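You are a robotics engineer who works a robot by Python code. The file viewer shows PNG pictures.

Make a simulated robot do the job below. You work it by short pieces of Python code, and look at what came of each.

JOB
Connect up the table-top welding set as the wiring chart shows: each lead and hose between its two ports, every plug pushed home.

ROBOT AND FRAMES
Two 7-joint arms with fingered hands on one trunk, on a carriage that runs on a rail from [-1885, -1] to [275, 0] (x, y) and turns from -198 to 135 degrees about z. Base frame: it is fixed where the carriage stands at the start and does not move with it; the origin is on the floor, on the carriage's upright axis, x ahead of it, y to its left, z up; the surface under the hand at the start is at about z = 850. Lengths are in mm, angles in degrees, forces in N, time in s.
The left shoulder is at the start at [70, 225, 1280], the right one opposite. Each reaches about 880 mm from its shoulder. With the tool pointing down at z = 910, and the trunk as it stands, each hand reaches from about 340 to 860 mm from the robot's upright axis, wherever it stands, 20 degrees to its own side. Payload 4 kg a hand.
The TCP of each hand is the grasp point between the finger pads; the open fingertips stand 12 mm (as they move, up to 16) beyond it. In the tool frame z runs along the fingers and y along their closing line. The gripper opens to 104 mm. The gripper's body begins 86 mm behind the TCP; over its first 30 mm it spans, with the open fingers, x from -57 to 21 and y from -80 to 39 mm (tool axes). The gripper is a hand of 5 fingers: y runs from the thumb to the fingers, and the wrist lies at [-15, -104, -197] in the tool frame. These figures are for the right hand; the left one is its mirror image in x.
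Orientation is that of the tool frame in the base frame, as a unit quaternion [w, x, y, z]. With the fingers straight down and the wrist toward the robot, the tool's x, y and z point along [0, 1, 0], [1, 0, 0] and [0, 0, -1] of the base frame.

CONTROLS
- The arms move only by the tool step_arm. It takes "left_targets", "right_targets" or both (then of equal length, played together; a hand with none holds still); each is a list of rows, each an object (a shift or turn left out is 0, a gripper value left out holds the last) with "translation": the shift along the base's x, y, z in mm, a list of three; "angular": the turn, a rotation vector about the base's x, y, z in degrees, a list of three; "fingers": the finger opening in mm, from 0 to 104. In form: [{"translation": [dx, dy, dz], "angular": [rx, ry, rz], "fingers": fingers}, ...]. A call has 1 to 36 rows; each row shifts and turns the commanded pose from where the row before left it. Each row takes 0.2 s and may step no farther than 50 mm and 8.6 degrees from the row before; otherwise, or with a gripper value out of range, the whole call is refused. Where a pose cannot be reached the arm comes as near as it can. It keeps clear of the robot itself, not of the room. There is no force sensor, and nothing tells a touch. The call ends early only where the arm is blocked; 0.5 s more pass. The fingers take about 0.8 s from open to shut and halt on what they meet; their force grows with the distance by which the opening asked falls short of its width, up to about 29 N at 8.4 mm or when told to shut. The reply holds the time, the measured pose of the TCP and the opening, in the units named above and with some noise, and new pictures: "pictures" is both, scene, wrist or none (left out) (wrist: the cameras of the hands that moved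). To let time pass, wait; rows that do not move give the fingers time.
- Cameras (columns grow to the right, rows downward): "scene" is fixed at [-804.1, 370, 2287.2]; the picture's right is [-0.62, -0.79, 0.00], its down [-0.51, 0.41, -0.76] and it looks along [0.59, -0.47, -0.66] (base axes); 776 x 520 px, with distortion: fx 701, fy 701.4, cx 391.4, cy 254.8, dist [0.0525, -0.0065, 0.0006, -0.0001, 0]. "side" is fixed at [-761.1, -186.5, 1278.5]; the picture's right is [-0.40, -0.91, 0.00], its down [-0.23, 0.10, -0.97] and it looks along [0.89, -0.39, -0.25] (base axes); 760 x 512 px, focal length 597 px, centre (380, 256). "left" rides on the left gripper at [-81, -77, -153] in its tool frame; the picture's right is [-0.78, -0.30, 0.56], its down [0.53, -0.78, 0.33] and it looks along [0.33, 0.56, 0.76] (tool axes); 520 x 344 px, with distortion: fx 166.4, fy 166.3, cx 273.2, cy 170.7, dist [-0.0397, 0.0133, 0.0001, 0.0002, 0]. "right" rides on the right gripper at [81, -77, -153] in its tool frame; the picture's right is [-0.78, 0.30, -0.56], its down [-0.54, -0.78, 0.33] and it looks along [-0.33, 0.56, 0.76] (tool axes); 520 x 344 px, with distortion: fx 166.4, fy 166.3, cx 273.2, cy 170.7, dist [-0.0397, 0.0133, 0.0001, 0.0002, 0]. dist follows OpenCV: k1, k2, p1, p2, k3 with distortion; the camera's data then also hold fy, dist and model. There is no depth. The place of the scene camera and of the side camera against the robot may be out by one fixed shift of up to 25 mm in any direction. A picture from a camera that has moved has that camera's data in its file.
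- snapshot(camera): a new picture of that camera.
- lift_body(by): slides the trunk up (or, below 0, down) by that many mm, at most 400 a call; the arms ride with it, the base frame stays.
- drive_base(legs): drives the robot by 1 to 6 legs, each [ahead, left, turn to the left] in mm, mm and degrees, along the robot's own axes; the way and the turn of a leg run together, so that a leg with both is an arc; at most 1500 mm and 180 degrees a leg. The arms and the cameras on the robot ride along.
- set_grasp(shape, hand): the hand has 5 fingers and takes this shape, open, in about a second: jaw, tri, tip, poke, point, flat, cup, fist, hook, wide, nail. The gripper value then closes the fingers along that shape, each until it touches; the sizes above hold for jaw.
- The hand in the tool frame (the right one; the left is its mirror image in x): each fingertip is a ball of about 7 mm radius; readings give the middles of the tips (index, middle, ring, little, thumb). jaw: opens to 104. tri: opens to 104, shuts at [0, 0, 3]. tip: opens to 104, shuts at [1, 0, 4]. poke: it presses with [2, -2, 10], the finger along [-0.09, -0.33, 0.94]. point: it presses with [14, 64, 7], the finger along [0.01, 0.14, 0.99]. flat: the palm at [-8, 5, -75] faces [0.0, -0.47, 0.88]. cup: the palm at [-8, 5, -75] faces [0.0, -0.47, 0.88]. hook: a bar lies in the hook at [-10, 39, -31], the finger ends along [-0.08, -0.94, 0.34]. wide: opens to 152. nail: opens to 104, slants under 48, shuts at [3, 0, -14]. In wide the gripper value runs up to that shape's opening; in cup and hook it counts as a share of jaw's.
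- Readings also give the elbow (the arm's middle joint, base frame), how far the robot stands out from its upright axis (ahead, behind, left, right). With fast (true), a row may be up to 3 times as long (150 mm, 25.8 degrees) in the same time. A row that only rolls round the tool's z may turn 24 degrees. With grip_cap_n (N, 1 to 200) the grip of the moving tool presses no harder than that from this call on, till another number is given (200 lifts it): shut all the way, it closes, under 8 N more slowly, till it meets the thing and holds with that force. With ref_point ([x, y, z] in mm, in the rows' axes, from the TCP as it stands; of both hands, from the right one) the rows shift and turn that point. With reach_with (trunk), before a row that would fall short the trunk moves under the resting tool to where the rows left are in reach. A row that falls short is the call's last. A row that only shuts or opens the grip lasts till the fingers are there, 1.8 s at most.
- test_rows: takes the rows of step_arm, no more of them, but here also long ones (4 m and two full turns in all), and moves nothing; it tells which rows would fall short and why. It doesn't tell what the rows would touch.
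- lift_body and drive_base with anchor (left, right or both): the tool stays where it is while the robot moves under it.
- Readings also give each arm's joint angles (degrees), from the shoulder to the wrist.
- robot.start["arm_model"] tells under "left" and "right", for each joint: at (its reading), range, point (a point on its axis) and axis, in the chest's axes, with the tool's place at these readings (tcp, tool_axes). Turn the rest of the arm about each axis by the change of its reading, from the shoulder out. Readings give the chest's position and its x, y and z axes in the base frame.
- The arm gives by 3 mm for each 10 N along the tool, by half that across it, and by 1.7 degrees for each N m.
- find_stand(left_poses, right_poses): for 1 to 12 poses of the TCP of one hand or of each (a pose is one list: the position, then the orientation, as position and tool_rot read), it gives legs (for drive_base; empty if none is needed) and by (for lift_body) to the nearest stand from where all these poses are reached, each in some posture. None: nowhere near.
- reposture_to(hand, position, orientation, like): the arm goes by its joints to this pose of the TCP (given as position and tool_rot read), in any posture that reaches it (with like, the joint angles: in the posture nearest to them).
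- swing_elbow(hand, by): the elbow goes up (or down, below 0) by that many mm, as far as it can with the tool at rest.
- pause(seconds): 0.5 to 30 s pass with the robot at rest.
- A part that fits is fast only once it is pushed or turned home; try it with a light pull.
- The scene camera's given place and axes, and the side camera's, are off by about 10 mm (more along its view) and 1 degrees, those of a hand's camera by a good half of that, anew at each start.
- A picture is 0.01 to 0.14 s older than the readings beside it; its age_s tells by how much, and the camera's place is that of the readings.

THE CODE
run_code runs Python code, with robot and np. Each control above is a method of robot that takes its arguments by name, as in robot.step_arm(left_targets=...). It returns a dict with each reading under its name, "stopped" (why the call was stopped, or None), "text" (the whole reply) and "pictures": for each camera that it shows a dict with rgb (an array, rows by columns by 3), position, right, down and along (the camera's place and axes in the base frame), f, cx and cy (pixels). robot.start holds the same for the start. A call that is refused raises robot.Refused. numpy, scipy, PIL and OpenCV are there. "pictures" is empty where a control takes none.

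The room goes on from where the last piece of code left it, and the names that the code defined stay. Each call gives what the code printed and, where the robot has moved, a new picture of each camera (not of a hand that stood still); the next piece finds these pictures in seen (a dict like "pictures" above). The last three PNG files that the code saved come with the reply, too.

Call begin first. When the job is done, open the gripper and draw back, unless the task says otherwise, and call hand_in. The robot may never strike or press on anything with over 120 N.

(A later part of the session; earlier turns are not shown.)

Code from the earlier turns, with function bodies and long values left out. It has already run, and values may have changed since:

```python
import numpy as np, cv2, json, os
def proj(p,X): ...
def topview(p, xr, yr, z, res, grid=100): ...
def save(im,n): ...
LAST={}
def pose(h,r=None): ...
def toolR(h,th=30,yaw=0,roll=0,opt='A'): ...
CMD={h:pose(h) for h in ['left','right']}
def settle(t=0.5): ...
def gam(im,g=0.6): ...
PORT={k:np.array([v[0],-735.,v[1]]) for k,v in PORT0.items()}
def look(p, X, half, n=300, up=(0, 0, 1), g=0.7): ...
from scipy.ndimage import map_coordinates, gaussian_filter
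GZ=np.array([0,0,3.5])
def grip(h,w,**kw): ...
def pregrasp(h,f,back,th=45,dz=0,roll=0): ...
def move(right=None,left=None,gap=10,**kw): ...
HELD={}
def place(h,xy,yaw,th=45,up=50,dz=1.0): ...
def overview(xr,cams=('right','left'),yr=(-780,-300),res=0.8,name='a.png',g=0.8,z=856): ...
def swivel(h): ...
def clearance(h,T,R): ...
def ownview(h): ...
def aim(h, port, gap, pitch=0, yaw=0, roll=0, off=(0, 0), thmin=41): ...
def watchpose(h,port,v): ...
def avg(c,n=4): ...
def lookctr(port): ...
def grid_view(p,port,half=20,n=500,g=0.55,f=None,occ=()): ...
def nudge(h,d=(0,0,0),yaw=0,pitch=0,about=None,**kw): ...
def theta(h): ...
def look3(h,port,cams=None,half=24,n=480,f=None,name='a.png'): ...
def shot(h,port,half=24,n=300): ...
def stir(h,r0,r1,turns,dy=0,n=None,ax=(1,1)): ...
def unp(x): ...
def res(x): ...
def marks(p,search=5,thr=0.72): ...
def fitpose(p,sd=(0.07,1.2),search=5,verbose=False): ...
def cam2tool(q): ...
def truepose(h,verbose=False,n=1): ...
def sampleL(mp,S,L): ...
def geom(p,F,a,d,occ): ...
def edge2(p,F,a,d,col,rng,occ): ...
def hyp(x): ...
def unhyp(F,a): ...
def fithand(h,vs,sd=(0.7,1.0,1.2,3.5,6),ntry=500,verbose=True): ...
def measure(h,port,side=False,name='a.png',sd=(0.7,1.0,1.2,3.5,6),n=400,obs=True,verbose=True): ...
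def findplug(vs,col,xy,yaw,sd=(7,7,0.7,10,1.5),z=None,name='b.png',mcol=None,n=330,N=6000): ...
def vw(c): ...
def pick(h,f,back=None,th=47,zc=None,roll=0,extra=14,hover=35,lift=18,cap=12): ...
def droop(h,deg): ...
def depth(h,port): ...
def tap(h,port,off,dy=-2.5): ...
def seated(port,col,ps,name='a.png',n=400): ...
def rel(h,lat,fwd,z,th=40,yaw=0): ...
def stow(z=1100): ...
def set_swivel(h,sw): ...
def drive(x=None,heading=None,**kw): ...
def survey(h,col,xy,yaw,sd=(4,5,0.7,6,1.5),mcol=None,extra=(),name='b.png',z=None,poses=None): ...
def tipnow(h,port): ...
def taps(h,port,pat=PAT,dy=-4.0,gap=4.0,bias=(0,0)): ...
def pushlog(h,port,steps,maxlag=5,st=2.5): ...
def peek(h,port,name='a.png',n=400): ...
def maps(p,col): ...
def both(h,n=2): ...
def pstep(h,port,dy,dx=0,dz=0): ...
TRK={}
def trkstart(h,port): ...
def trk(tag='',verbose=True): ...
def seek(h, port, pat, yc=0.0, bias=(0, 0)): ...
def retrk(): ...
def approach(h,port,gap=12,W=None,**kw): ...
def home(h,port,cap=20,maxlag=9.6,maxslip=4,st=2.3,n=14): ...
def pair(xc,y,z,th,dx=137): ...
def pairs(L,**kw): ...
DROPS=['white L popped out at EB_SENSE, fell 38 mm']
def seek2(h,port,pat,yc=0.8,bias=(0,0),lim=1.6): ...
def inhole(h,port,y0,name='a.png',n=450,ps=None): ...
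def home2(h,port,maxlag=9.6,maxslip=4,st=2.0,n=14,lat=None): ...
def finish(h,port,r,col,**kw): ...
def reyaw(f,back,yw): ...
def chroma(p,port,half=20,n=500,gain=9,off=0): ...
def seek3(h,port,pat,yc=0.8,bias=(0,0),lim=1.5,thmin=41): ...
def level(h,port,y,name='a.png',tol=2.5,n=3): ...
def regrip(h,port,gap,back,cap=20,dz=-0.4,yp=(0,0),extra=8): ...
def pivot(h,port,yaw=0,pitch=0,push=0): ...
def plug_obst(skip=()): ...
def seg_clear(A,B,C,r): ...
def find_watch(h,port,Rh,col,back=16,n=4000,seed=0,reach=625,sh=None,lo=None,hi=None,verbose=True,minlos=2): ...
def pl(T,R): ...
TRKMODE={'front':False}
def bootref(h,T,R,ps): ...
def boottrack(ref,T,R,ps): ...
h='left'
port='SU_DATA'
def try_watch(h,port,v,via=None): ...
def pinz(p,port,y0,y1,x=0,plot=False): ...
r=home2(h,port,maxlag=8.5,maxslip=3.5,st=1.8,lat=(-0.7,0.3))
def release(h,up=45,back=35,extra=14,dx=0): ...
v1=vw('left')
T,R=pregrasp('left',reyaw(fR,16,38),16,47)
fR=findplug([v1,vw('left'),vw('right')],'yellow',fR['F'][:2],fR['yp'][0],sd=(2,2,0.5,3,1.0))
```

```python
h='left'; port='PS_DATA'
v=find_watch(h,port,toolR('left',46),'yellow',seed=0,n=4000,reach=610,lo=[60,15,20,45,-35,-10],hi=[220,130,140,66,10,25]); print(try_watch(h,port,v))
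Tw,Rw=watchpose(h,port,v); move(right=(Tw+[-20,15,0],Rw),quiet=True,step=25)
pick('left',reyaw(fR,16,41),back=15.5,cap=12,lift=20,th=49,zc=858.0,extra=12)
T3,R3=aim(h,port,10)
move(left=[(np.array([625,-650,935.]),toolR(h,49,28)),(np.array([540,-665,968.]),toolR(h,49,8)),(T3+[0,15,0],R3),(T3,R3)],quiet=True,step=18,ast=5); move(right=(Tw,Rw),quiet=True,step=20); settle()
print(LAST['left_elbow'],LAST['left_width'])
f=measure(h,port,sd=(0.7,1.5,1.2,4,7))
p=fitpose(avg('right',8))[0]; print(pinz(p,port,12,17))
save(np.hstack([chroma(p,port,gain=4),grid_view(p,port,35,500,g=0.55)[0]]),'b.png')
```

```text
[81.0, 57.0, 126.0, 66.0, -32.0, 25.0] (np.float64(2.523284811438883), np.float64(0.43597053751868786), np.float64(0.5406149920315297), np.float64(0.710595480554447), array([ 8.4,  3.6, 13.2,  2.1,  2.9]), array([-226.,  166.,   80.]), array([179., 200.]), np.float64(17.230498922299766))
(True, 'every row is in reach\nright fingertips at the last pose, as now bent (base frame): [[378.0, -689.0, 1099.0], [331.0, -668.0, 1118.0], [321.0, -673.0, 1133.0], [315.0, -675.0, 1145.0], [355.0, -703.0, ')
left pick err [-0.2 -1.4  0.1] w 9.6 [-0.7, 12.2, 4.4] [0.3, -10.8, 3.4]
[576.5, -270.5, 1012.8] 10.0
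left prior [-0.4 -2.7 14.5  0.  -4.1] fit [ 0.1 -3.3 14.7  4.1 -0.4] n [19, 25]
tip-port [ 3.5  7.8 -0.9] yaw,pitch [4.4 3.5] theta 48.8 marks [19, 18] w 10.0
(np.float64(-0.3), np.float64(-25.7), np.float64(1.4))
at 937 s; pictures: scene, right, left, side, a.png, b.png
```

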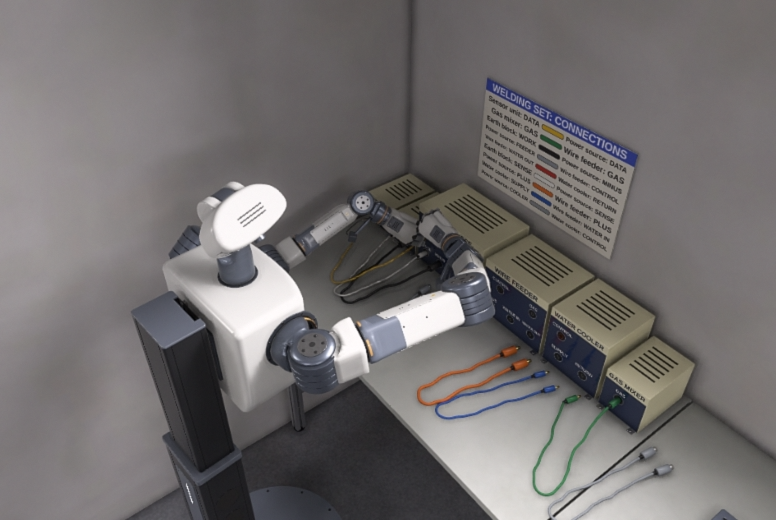

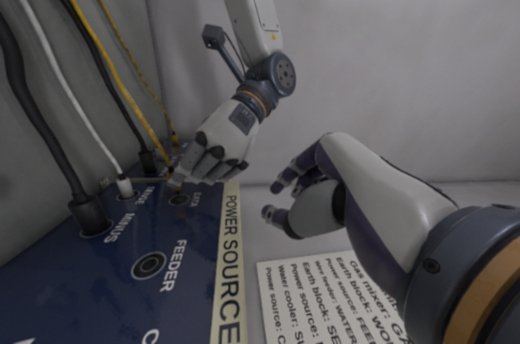

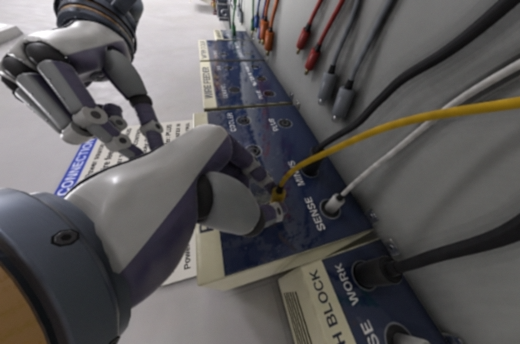

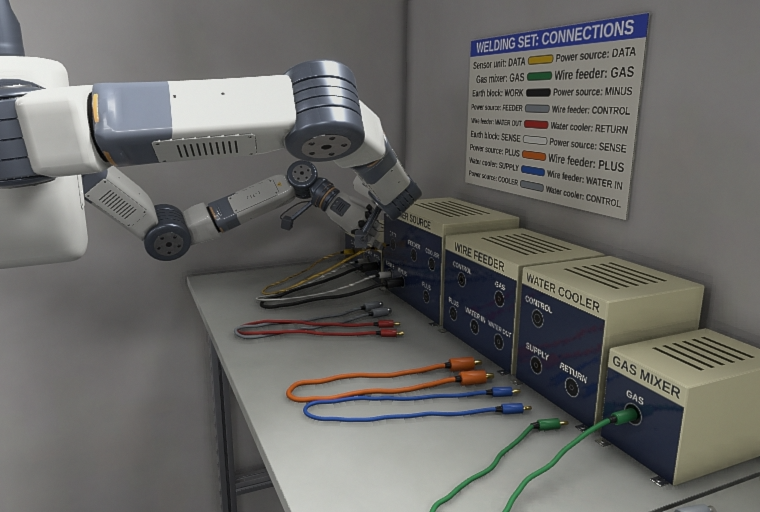

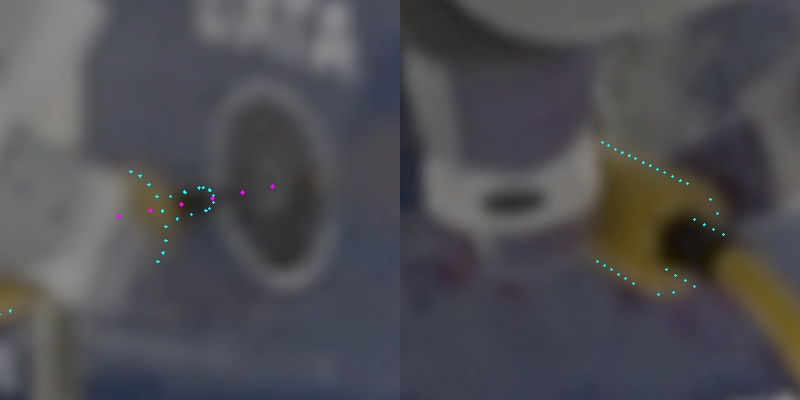

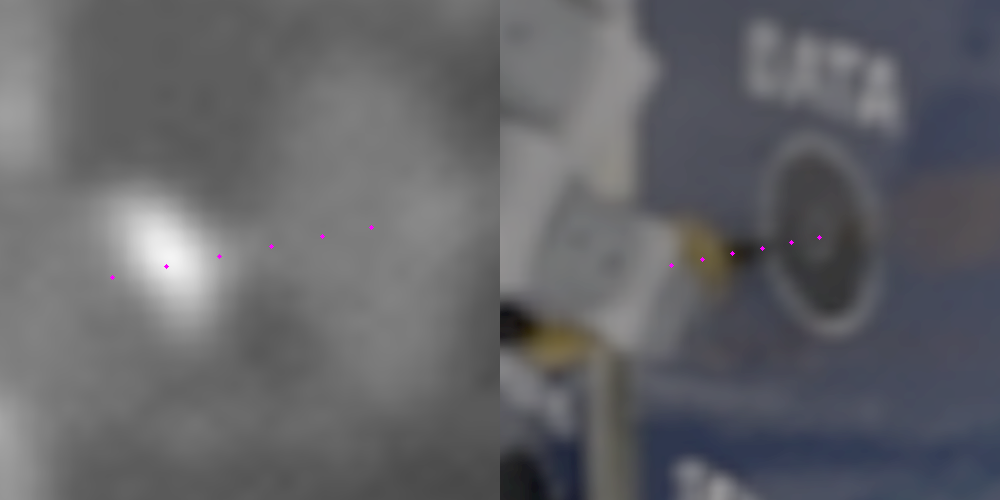

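```python
nudge(h,(-3,-0.5,0.7),yaw=-2.5,pitch=-3,margin=-10)
f=measure(h,port,sd=(0.5,1.0,1.0,2.5,3))
p=fitpose(avg('right',8))[0]; print(pinz(p,port,11,16))
ok=seek3(h,port,[(0,0),(1.5,0),(-1.5,0)],bias=(0.3,0.0)); print(ok)
p=fitpose(avg('right',8))[0]
save(np.hstack([chroma(p,port,gain=4),grid_view(p,port,35,500,g=0.55)[0]]),'b.png')
```

```text
left prior [ 0.1 -3.3 14.7  4.1 -0.4] fit [-0.5 -3.3 15.1  2.6  0.9] n [21, 27]
tip-port [-1.1  7.   1. ] yaw,pitch [0.5 2.1] theta 46.0 marks [17, 16] w 8.3
(np.float64(0.4), np.float64(-22.1), np.float64(1.5))
tip-port [-0.9  6.8  1.5] yaw,pitch [0.  2.3] theta 46.0 marks [17, 16] w 8.3
   plug below pinch 0.4
track from [-0.9  6.8  1.5] [344, 132]
(0, 0) blocked at [ 0.3 -4.2  0.1] ['0.3/0.5', '-1.4/-0.0', '-1.6/1.0', '-2.0/1.8', '-2.7/2.3', '-3.0/3.2'] slip [ 1.9  1.2 -2.7] [0.71, 0.78] w 8.3
slipping
tip-port [-0.6  5.2 -0.3] yaw,pitch [-1.9  5.7] theta 46.0 marks [18, 16] w 7.4
tip-port [-0.7  5.2  1. ] yaw,pitch [-2.4  2.7] theta 40.9 marks [19, 16] w 7.5
   plug below pinch 2.0
track from [-0.7  5.2  1. ] [351, 163]
(1.5, 0) blocked at [ 1.6 -0.6  0.2] ['0.0/0.2', '0.2/1.6'] slip [ 0.4  0.8 -0.1] [0.19, 0.49] w 9.7
tip-port [1.1 4.5 0.1] yaw,pitch [-2.5  4.1] theta 41.0 marks [19, 16] w 7.3
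   plug below pinch 1.8
track from [1.  4.4 0.1] [344, 161]
(-1.5, 0) blocked at [-0.7 -4.7  0.5] ['-0.7/-0.5', '-1.3/0.1', '-2.0/0.6', '-2.8/1.0', '-2.5/2.5'] slip [ 0.   2.3 -3.4] [0.32, 0.75] w 8.9
slipping
False
at 962 s; pictures: scene, left, side, a.png, b.png
```

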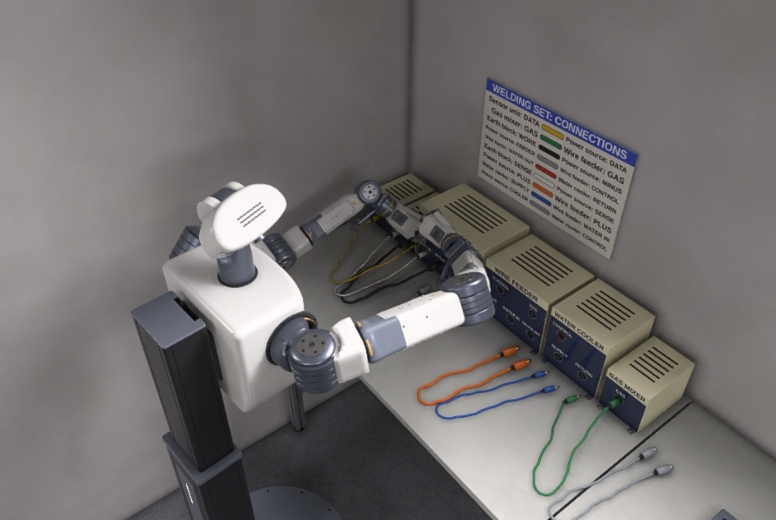

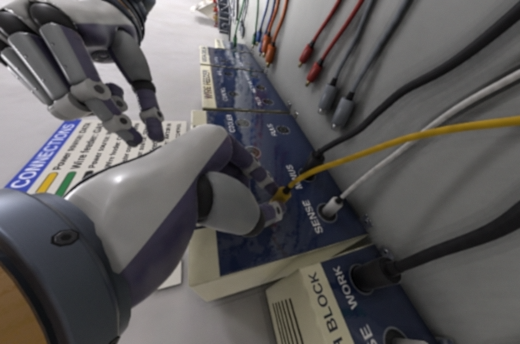

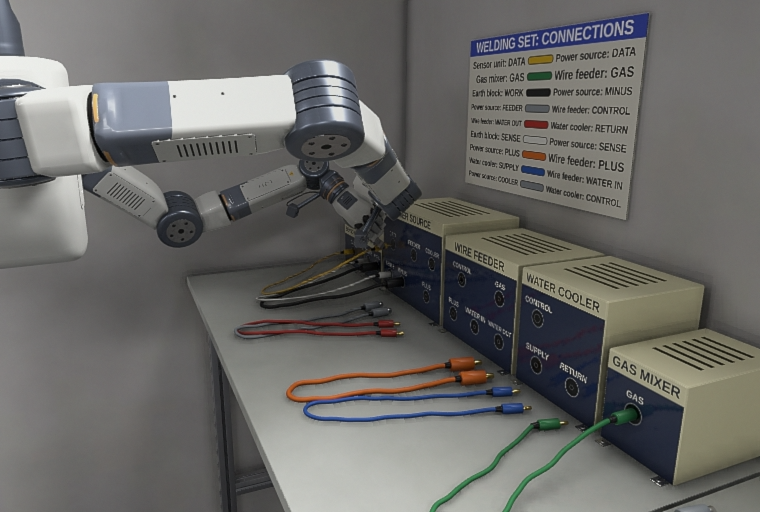

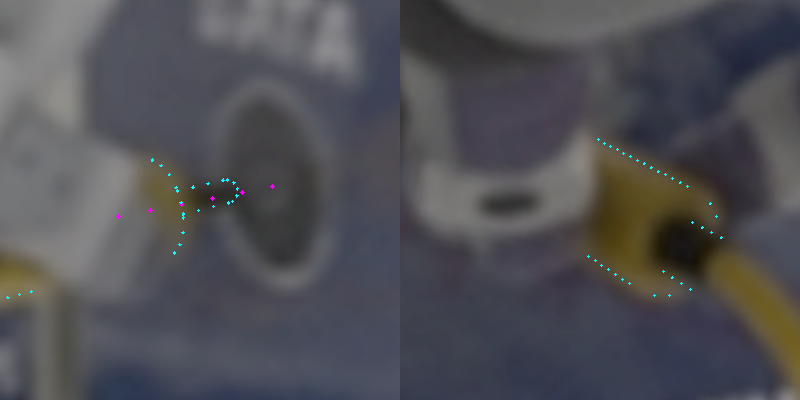

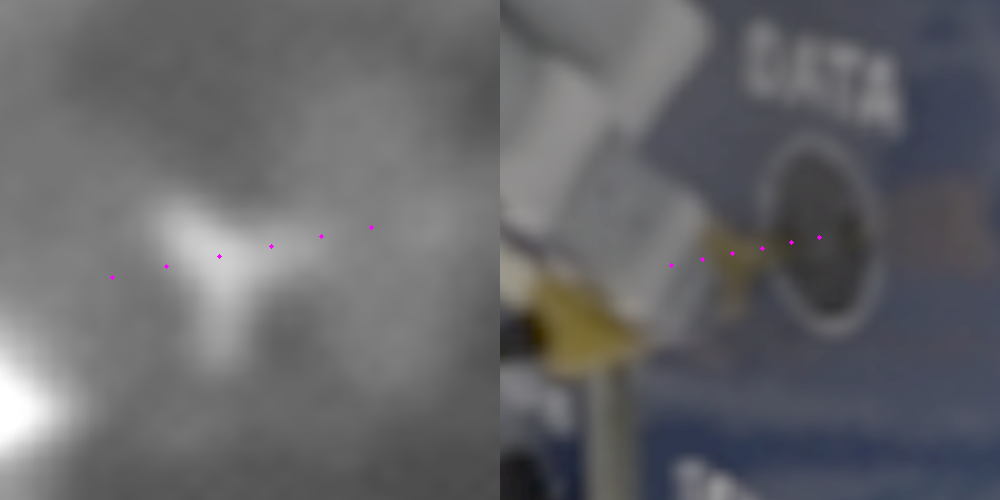

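```python
def lowness(h):
    g=HELD[h]; ft=np.array(LAST[h+'_fingertips']); R0=toolR(h,45); F=R0@g['F']; a=R0@g['a']; pc=R0@(ft[0]+ft[4])/2; s=(F-pc)@a
    return round(float((pc-(F-a*s))[2]),1),round(float(s),1)
f=measure(h,port,sd=(0.5,1.8,1.5,2.5,6)); print(lowness(h),LAST['left_fingertips'])
```

```text
left prior [-0.5 -4.3 15.7 -0.4  7.9] fit [-0.3 -6.5 14.9 -1.3 14.2] n [27, 19]
tip-port [-1.   5.1  0.9] yaw,pitch [-3.4 10.4] theta 41.0 marks [16, 16] w 8.1
(3.7, 14.5) [[-0.8, 10.7, 3.7], [8.1, -1.6, -57.7], [25.1, -4.1, -64.8], [36.9, -6.3, -70.4], [-0.3, -9.8, 2.9]]
at 962 s; pictures: a.png
```

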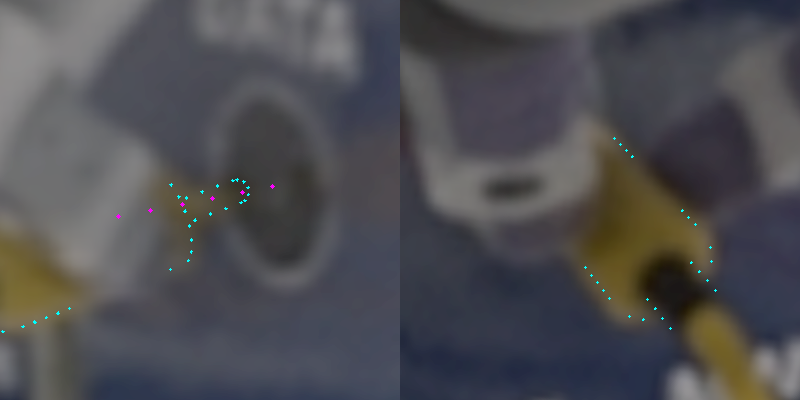

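```python
def trk(tag='',verbose=True):
    h,port=TRK['h'],TRK['port']; T,R,ps=both(h); g=HELD[h]; tip=T+R@(g['F']+g['a']*g['d'][3])-PORT[port]; lag=T-CMD[h][0]-TRK['lag0']
    w,s,c=boottrack(TRK['ref'],T,R,ps); tb=TRK['tip0']+w; B=TRK['B0']+w
    if verbose: print(tag,'hand',np.round(tip,1),'plug y %.1f'%tb[1],'boot',np.round(B[[0,2]],1),'lag',np.round(lag,1),'slip',np.round(s,1),c,'w',LAST[h+'_width'])
    if LAST[h+'_width']<4: raise RuntimeError('plug lost')
    TRK['ps']=ps
    return dict(tip=tip,y=tb[1],lag=lag,slip=s,c=c,B=B)
def trkstart(h,port,verbose=True):
    T,R,ps=both(h); g=HELD[h]
    TRK.update(ref=bootref(h,T,R,ps),tip0=T+R@(g['F']+g['a']*g['d'][3])-PORT[port],B0=T+R@(g['F']-g['a']*(g['d'][1]+3))-PORT[port],lag0=T-CMD[h][0],h=h,port=port); LAST['lag0']=TRK['lag0']
    if verbose: print('track from',np.round(TRK['tip0'],1),'boot',np.round(TRK['B0'],1),[len(r[0]) for r in TRK['ref']['ref']])
def retrk():
    h,port=TRK['h'],TRK['port']; r=trk(verbose=False); T,R,ps=both(h); TRK['ref']=bootref(h,T,R,ps); TRK['tip0']=np.array([r['tip'][0],r['y'],r['tip'][2]]); TRK['B0']=r['B']
def insert(h,port,off=(0,0),yc=0.6,lim=1.6,ydone=-5.5,cmax=4.2,pitch=-0.5,thmin=41,sd=(0.4,1.0,1.0,1.5,3.5),pre=True):
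    if pre:
        f=measure(h,port,sd=sd,verbose=False,name=None); dp=max(pitch-f['yp'][1],thmin-theta(h))
        if abs(dp)>1.8: nudge(h,(0,0,0),pitch=dp,margin=-14); f=measure(h,port,sd=sd,verbose=False,name=None)
    lo=lowness(h); print('   lowness,back',lo)
    if lo[0]>2.6: return 'low'
    trkstart(h,port,verbose=False); want=np.array([off[0],0,off[1]]); r=trk(verbose=False)
    e=want-r['tip']; e[1]=min(yc+2.8-r['y'],-1.2); nudge(h,e,margin=-14); r=trk(verbose=False)
    for k in range(2):
        e=want-r['tip']; e[1]=0
        if abs(e[0])<0.7 and abs(e[2])<0.5: break
        nudge(h,e*0.9,margin=-14); r=trk(verbose=False)
    c0=r['lag'][1]+r['slip'][1]; st=max(r['y']-(yc-0.9),1.2); Bt=r['B'].copy(); print('   start',np.round(r['tip'],1),'boot',np.round(Bt,1)); e=np.zeros(3); deep=False
    for k in range(12):
        e[1]=-st; nudge(h,e,margin=-14); r=trk(verbose=False); c=r['lag'][1]+r['slip'][1]-c0; st=1.2
        print('    y %.1f c %.1f'%(r['y'],c),'hand',np.round(r['tip'],1),'boot',np.round(r['B'][[0,2]],1),'slip',np.round(r['slip'],1),r['c'])
        deep=deep or r['y']<yc-2.2
        if r['y']<ydone: return 'in'
        if not deep and c>lim+(0.7 if r['y']<yc-1.4 else 0):
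            nudge(h,(0,max(r['lag'][1],0)+yc+5.5-r['y'],0),margin=-14); return 'blocked'
        if deep and c>cmax: return 'partial'
        tgt=Bt*0.4 if deep else Bt; e=np.clip((tgt-r['B'])*0.45,-0.9,0.9)
    return 'partial'
T,R=CMD[h]
move(left=[(T+[0,25,-5],R),(np.array([540,-680,940.]),toolR(h,41,8)),(np.array([645,-672,915.]),toolR(h,39,15))],quiet=True,step=16,ast=4); print(LAST['left_width'])
move(right=(np.array([380,-665,1010.]),toolR('right',55,10)),quiet=True,step=25)
f=place(h,(658,-672),18,th=38,up=42,dz=2.8); print(f,LAST['left_elbow'])
overview((560,760),cams=('left',),yr=(-770,-520),res=0.5)
```

```text
0.1
{'F': array([ 662.7, -686.4,  858. ]), 'a': array([ 0.3, -1. ,  0.1]), 'd': [6.6, 26.3, 1.6, 13, 3.3, 10], 'yp': array([16.7,  7.1]), 'col': 'yellow'} [650.2, -217.6, 1014.6]
at 974 s; pictures: scene, right, left, side, a.png
```

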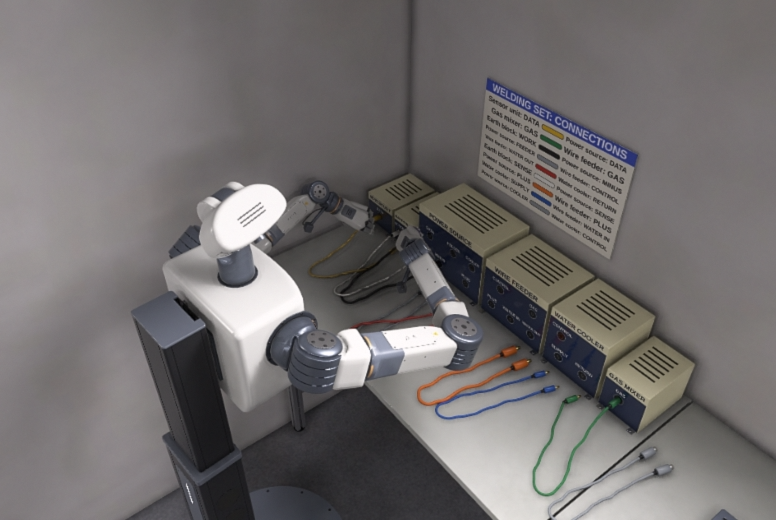

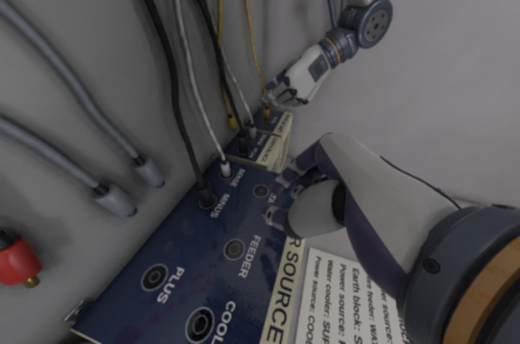

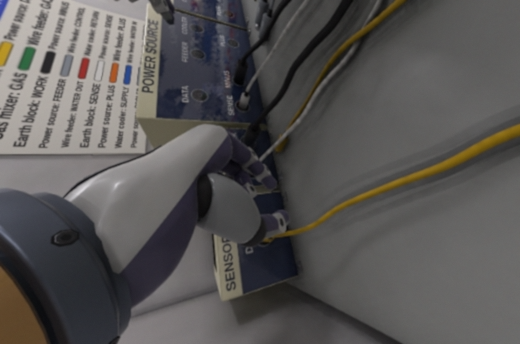

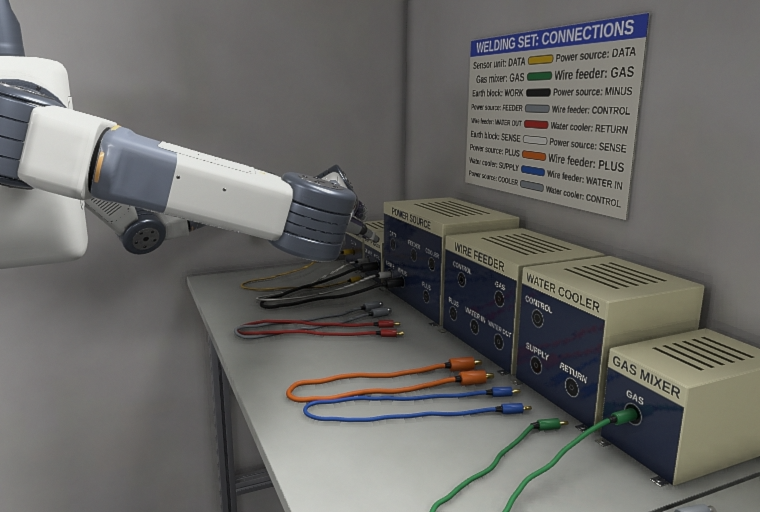

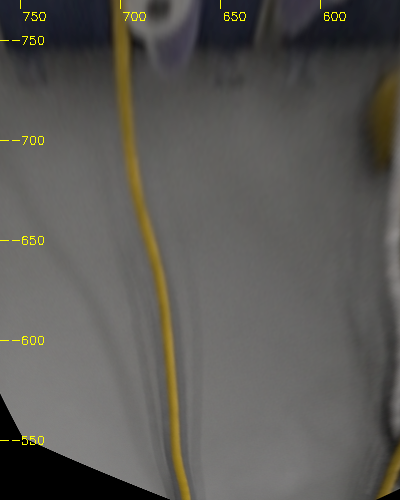

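```python
DROPS.append('yellow R slipped during carry, fell about 80 mm')
move(left=[(CMD['left'][0]+[-10,0,40],None),(np.array([545,-660,985.]),toolR('left',25,5))],quiet=True,step=20); settle(); print(LAST['left_elbow'])
pa=vw('left')
save(gam(topview(pa,(420,720),(-770,-400),856,0.45,50),0.7),'a.png')
save(gam(topview(vw('right'),(420,720),(-770,-400),856,0.45,50),0.7),'b.png')
```

```text
[631.1, -280.7, 1058.3]
at 976 s; pictures: scene, left, side, a.png, b.png
```

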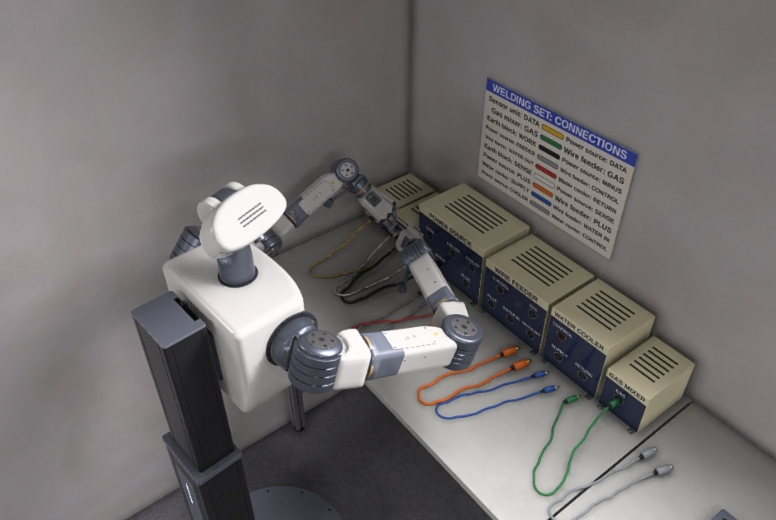

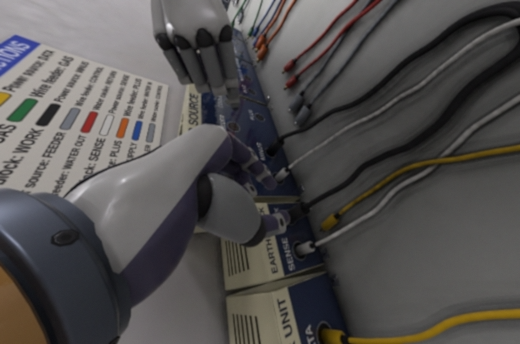

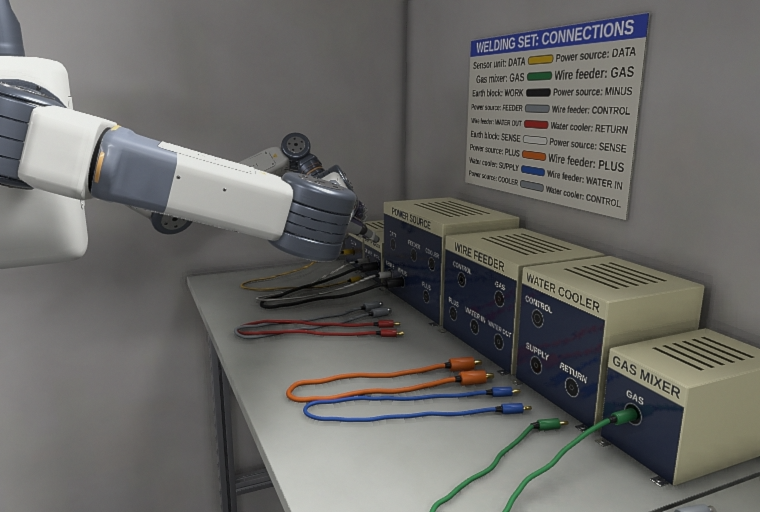

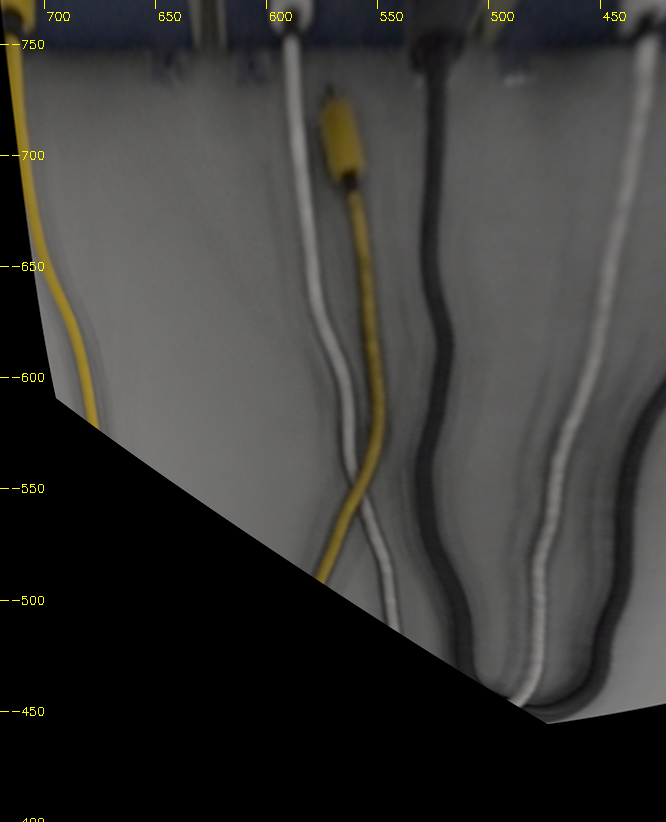

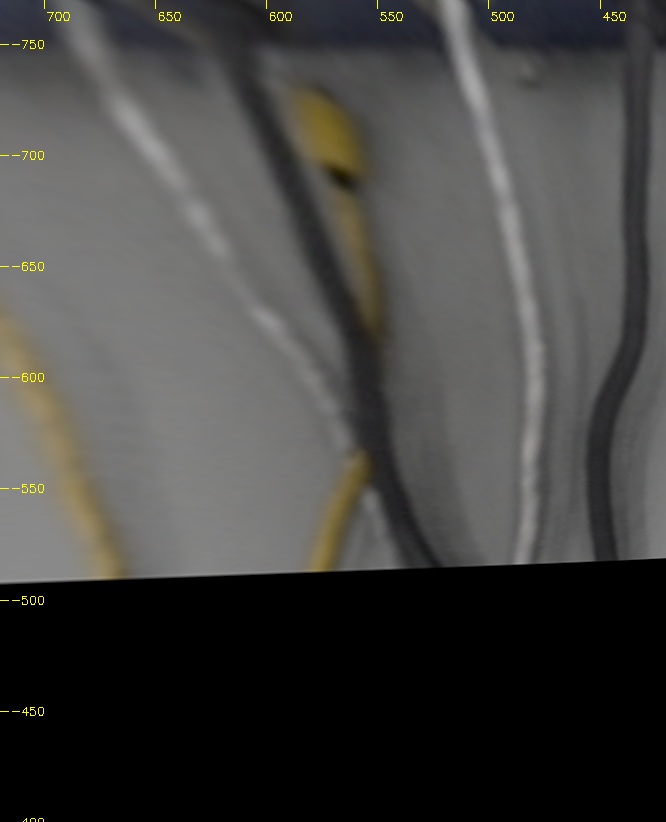

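```python
def goto_true(h,G,R,tol=(0.8,1.2,0.5),n=3,**kw):
    for k in range(n+1):
        T,Rm,q=truepose(h,n=2); e=np.array(G)-(T+Rm@GZ)
        if (np.abs(e)<tol).all() or k==n: break
        move(**{h:(CMD[h][0]+e*(1 if k==0 else 0.85),R)},quiet=True,test=False,step=8,**kw); settle()
    return e
R=toolR('left',27,4); G=np.array([553.5,-635,857.8])
move(left=(G+[0,0,45]-R@GZ,R),quiet=True,step=20,fl=14); settle()
pb=vw('left'); save(np.hstack([gam(topview(p_,(500,620),(-740,-560),854,0.3,20),0.7) for p_ in (pa,pb)]),'a.png')
```

```text
at 978 s; pictures: scene, left, side, a.png
```

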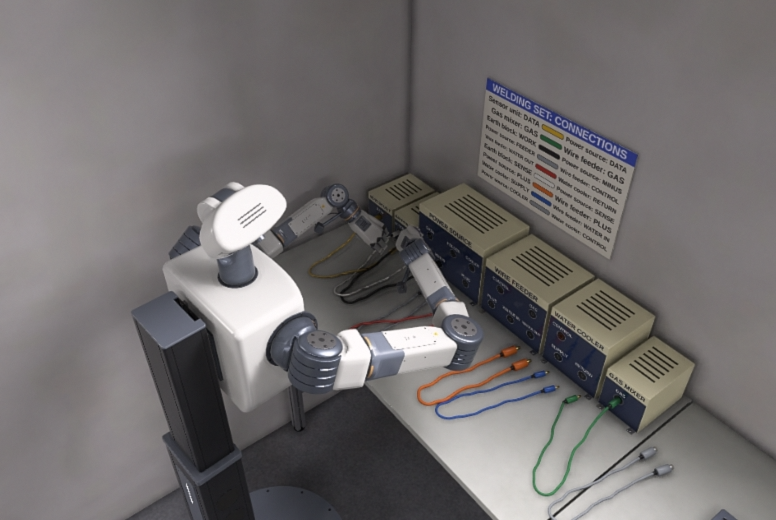

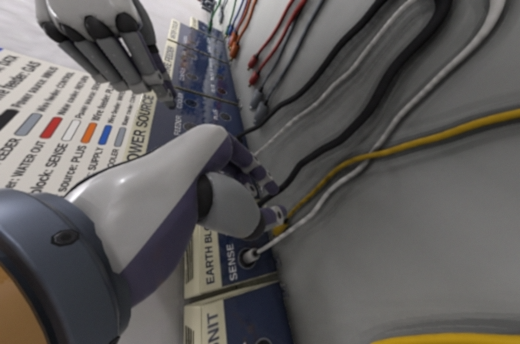

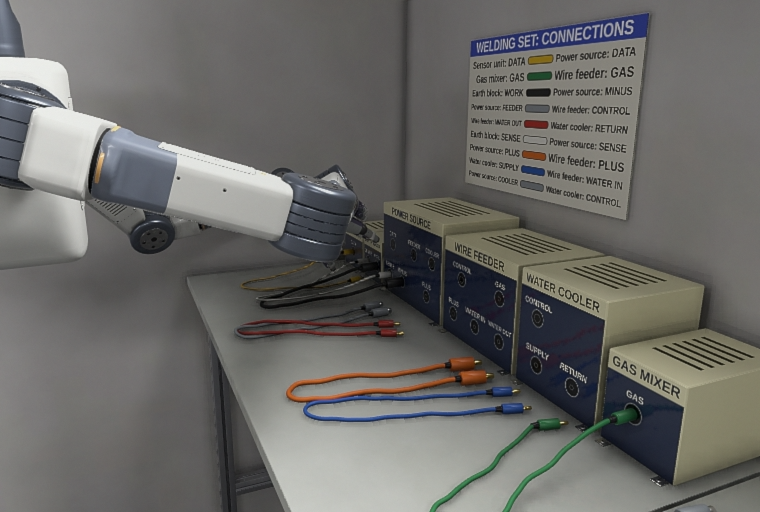

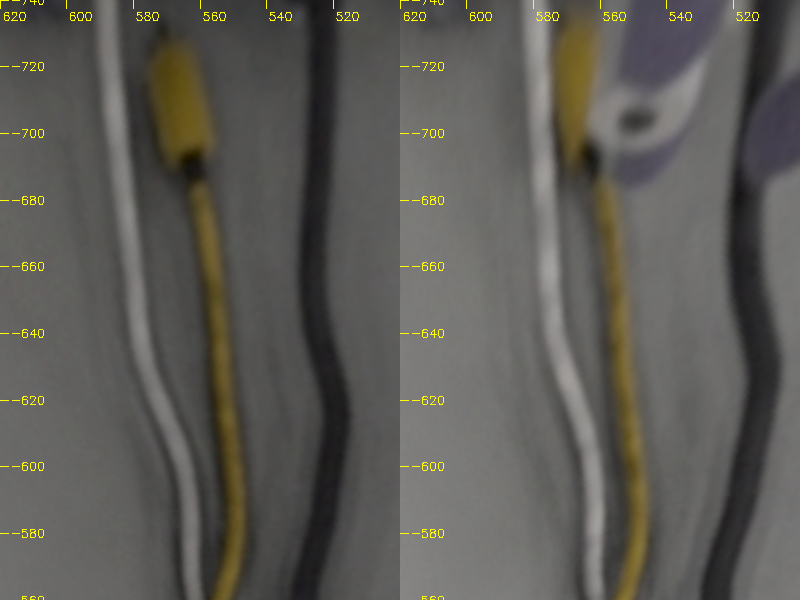

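```python
G=np.array([555.5,-648,857.6])
print(goto_true('left',G+[0,0,30],R,n=2))
move(left=(CMD['left'][0]+[0,0,-22],R),quiet=True,step=7); settle()
print(goto_true('left',G,R,n=2))
grip('left',0,grip_cap_n=8); settle(); print(LAST['left_width'],LAST['left_fingertips'])
move(left=(CMD['left'][0]+[0,0,14],R),quiet=True,step=5); settle(); print(LAST['left_width'])
save(np.hstack([look(ownview('left'),(0,-8,-2),40,450,g=0.55)[0],look(vw('right'),G+[0,-20,10],70,450,g=0.6)[0]]),'a.png')
```

```text
[ 0.7 -0.  -0.5]
[-0.1 -0.1 -1.3]
11.6 [[-2.1, 5.4, 2.1], [8.0, -2.3, -55.7], [24.9, -5.8, -64.1], [36.2, -6.6, -69.3], [-1.1, -8.5, 1.3]]
0.1
at 988 s; pictures: scene, left, side, a.png
```

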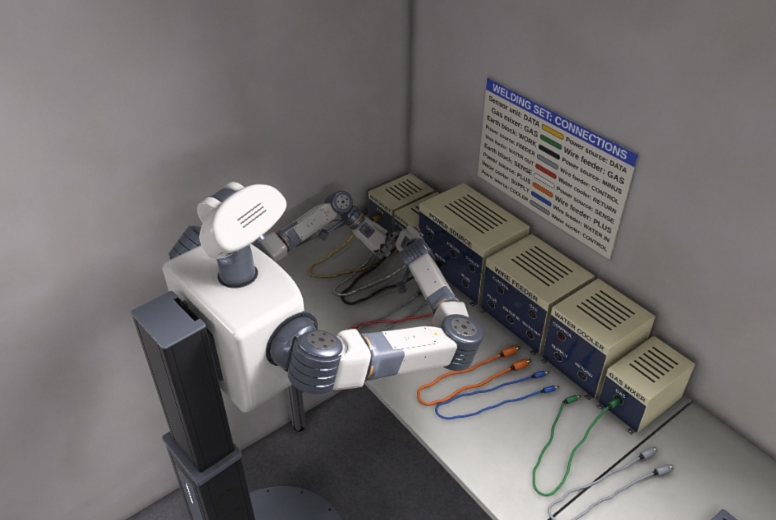

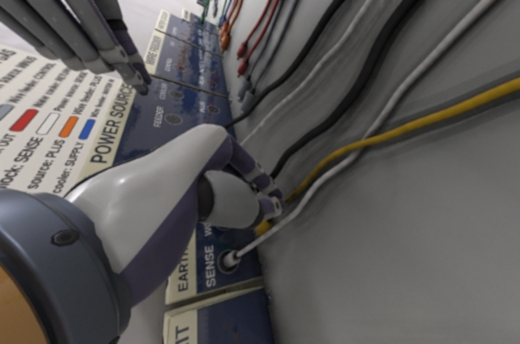

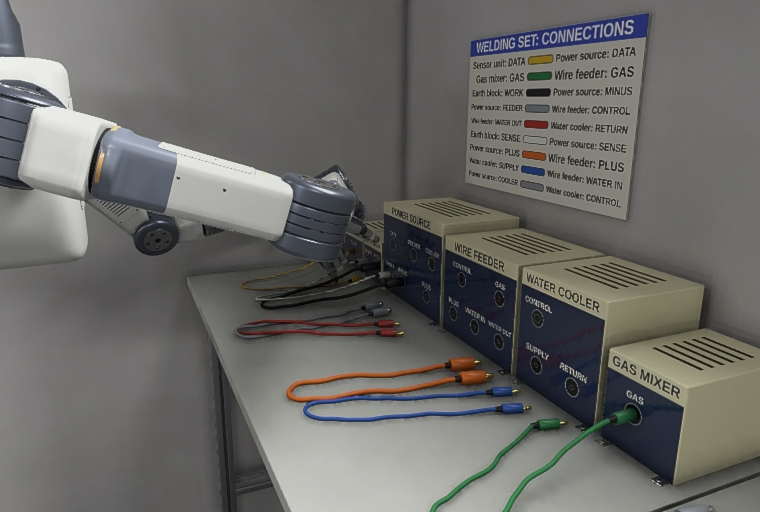

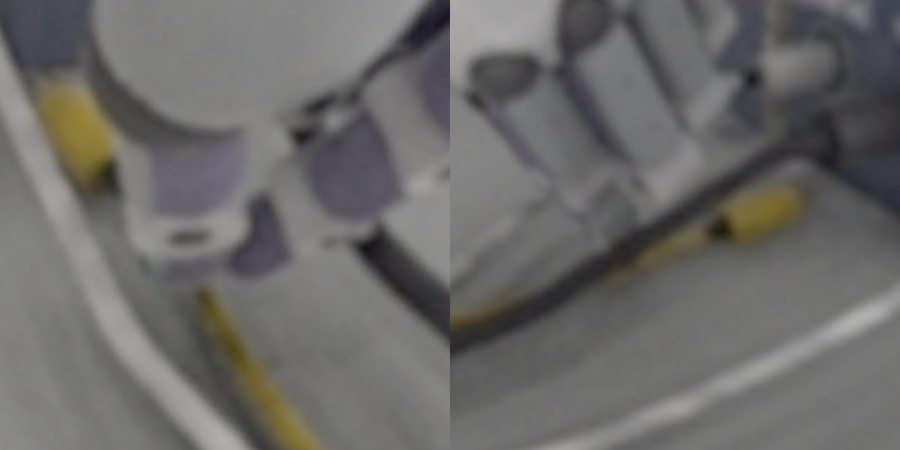

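```python
move(left=(CMD['left'][0]+[0,10,45],None),quiet=True,step=15); grip('left',16)
R=toolR('left',30,-15); G=np.array([562,-545,860.])
move(left=(G+[0,-10,50]-R@GZ,R),quiet=True,step=20,margin=10); settle(); pb=vw('left'); print(LAST['left_elbow'],swivel('left'))
move(right=(np.array([400,-600,960.]),toolR('right',35,10)),quiet=True,step=25); settle(); pc_=vw('right')
def cordline(ps,col,ys,xr,zr=(852,875)):
    out=[]
    xs=np.arange(*xr,0.4); zs=np.arange(*zr,0.4)
    for y in ys:
        S=0
        for p in ps:
            X=np.stack(np.broadcast_arrays(xs[:,None],y,zs[None]),-1).reshape(-1,3); u=np.nan_to_num(proj(p,X)); m=gaussian_filter(maps(p,col)[0],0.7); v=map_coordinates(m,[u[:,1],u[:,0]],order=1).reshape(len(xs),len(zs)); S=S+v/max(v.max(),0.2)
        i,j=np.unravel_index(S.argmax(),S.shape); out.append((round(xs[i],1),y,round(zs[j],1),round(S.max(),2)))
    return np.array(out)
print(cordline([pb,pc_],'yellow',np.arange(-600,-490,10),(535,595)))
save(np.hstack([gam(topview(p_,(500,620),(-640,-460),858,0.3,20),0.7) for p_ in (pb,pc_)]),'a.png')
```

```text
[668.5, -191.6, 1009.6] (36, 202, 522)
[[ 554.6 -600.   856.8    1.4]
 [ 553.  -590.   857.2    1.8]
 [ 553.  -580.   857.2    1.9]
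 [ 554.2 -570.   857.6    2. ]
 [ 557.4 -560.   857.6    1.8]
 [ 562.2 -550.   858.8    1.9]
 [ 567.  -540.   858.4    1.9]
 [ 570.6 -530.   858.4    2. ]
 [ 574.6 -520.   858.     1.8]
 [ 578.6 -510.   857.6    1.9]
 [ 581.  -500.   856.4    1.9]]
at 994 s; pictures: scene, right, left, side, a.png
```

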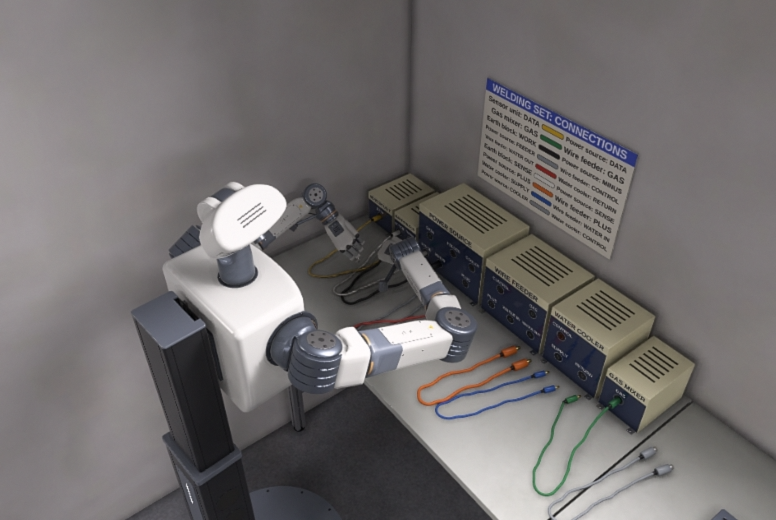

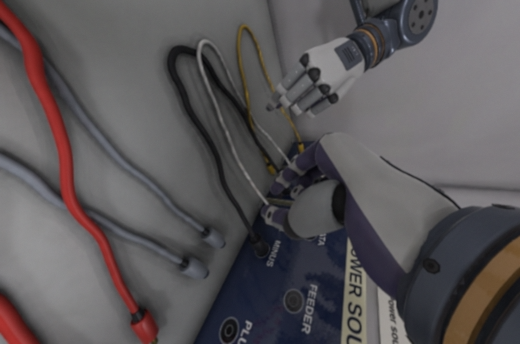

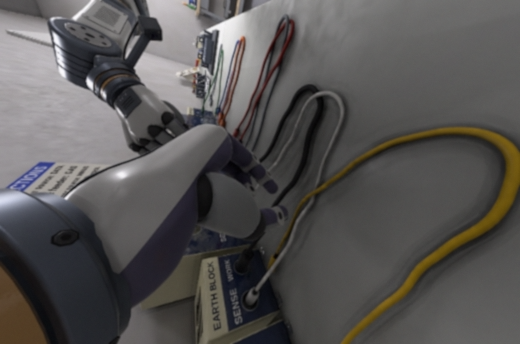

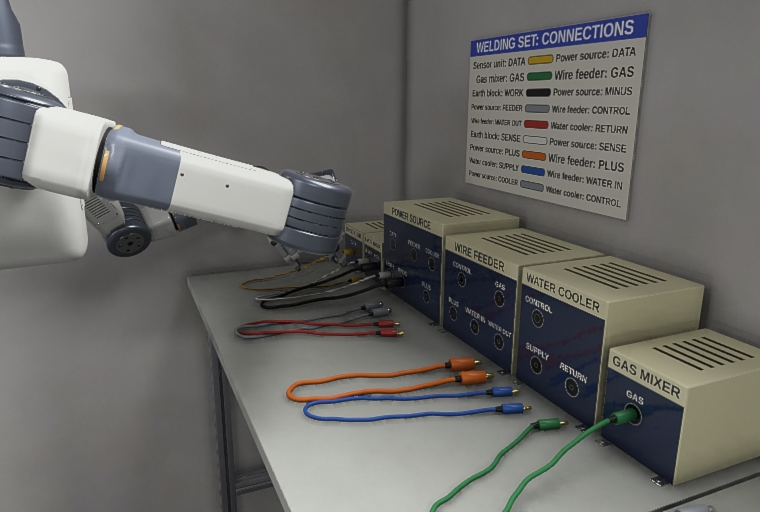

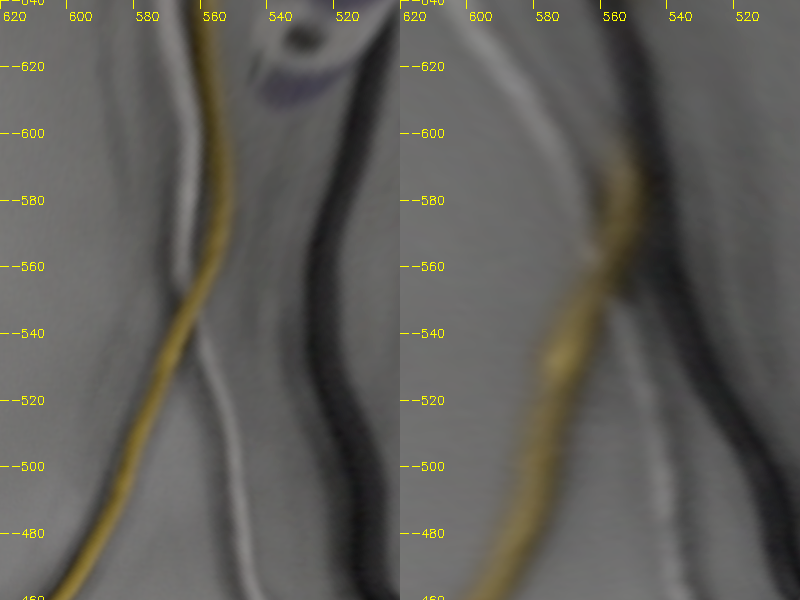

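```python
move(right=(np.array([370,-640,985.]),toolR('right',40,10)),quiet=True,step=25)
R=toolR('left',32,-19); G=np.array([575.2,-518.5,858.9])
move(left=(G+[0,0,14]-R@GZ,R),quiet=True,step=15,fl=14,margin=10); settle(); print(LAST['left_elbow'],clearance('left',*pose('left'))[:2])
print(goto_true('left',G+[0,0,10],R,n=1))
move(left=(CMD['left'][0]+[0,0,-9.5],R),quiet=True,step=5); settle()
T,Rm,q=truepose('left',n=2); print(T+Rm@GZ-G,q.get('nm'),LAST['left_fingertips'][0],LAST['left_fingertips'][4])
grip('left',0,grip_cap_n=8); settle(); print(LAST['left_width'],LAST['left_fingertips'][0],LAST['left_fingertips'][4])
move(left=(CMD['left'][0]+[0,0,20],R),quiet=True,step=5); settle(); print(LAST['left_width'],LAST['left_fingertips'][0],LAST['left_fingertips'][4])
save(np.hstack([look(ownview('left'),(0,-8,-2),40,450,g=0.55)[0],look(vw('right'),G+[0,-20,10],70,450,g=0.6)[0]]),'a.png')
```

```text
[674.7, -152.1, 994.9] [(np.float64(35.8), 'wrist', 'wall'), (np.float64(44.5), 'idxk', 'table')]
[0.5 0.3 0.3]
[ 0.1 -0.1  1.1] 6 [-0.4, 14.6, 4.1] [0.2, -15.5, 3.0]
0.2 [-1.3, 2.8, 4.0] [-0.1, -5.9, 4.4]
0.2 [-1.3, 2.8, 4.0] [-0.1, -5.9, 4.4]
at 1002 s; pictures: scene, right, left, side, a.png
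```

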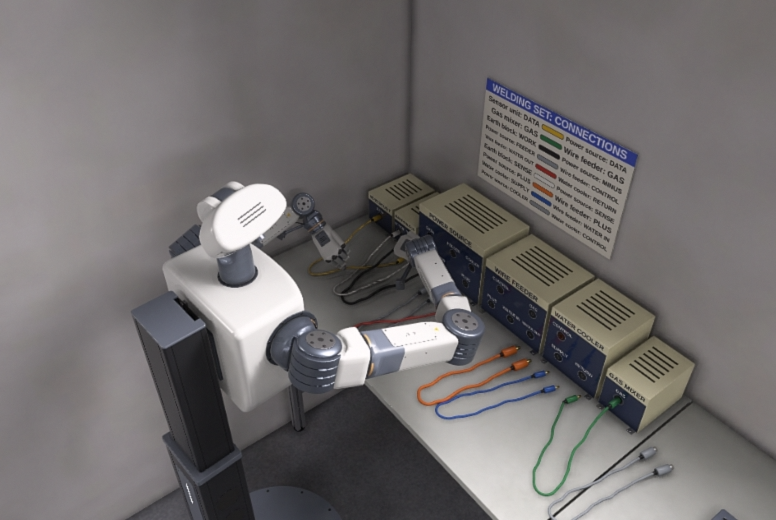

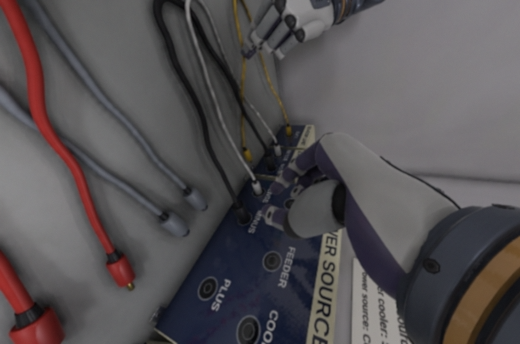

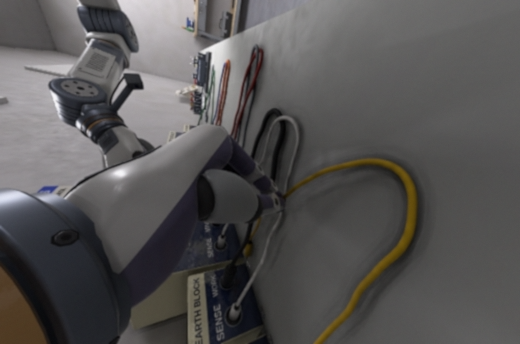

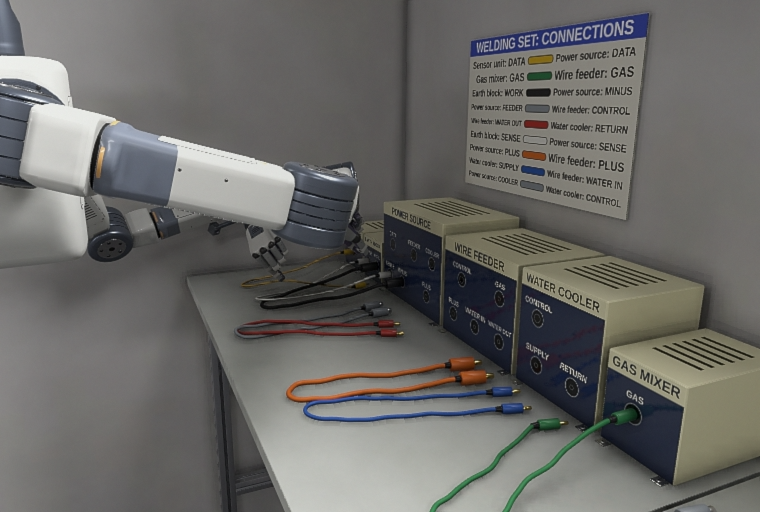

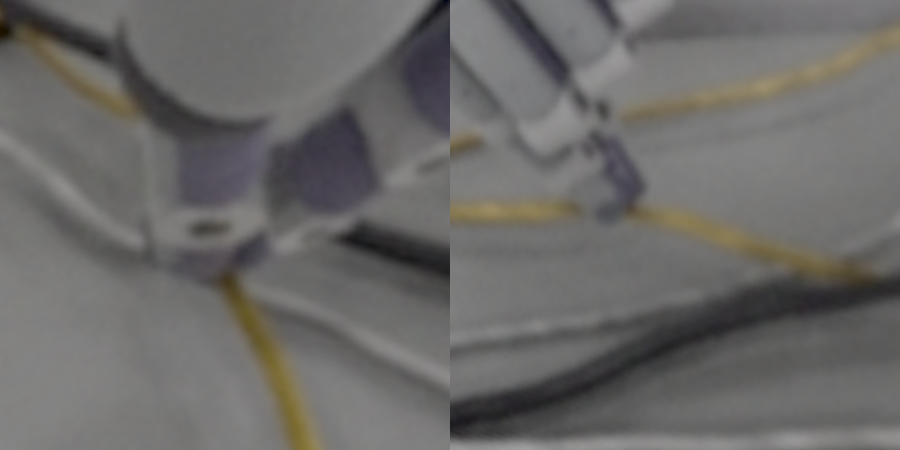

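```python
set_swivel('left',27)
for G,yw in (((578,-528,930),-12),((582,-545,990),-4),((588,-555,1045),3)):
    R=toolR('left',32,yw); move(left=(np.array(G,float)-R@GZ,R),quiet=True,step=14,margin=12); settle(); print(LAST['left_elbow'],swivel('left'),LAST['left_fingertips'][0],LAST['left_fingertips'][4])
    if LAST['left_elbow'][0]>700: break
settle(1.5)
```

```text
left swivel (28, 212, 511) [644.3, -160.6, 975.1]
[645.6, -174.0, 980.8] (25, 221, 490) [-1.8, 2.1, 3.2] [-0.1, -5.9, 4.4]
[649.8, -189.2, 995.4] (24, 233, 472) [-1.8, 2.1, 3.2] [-0.1, -5.9, 4.4]
[661.5, -209.7, 1018.6] (24, 237, 460) [-1.8, 2.1, 3.2] [-0.1, -5.9, 4.4]
at 1011 s; pictures: scene, left, side
```

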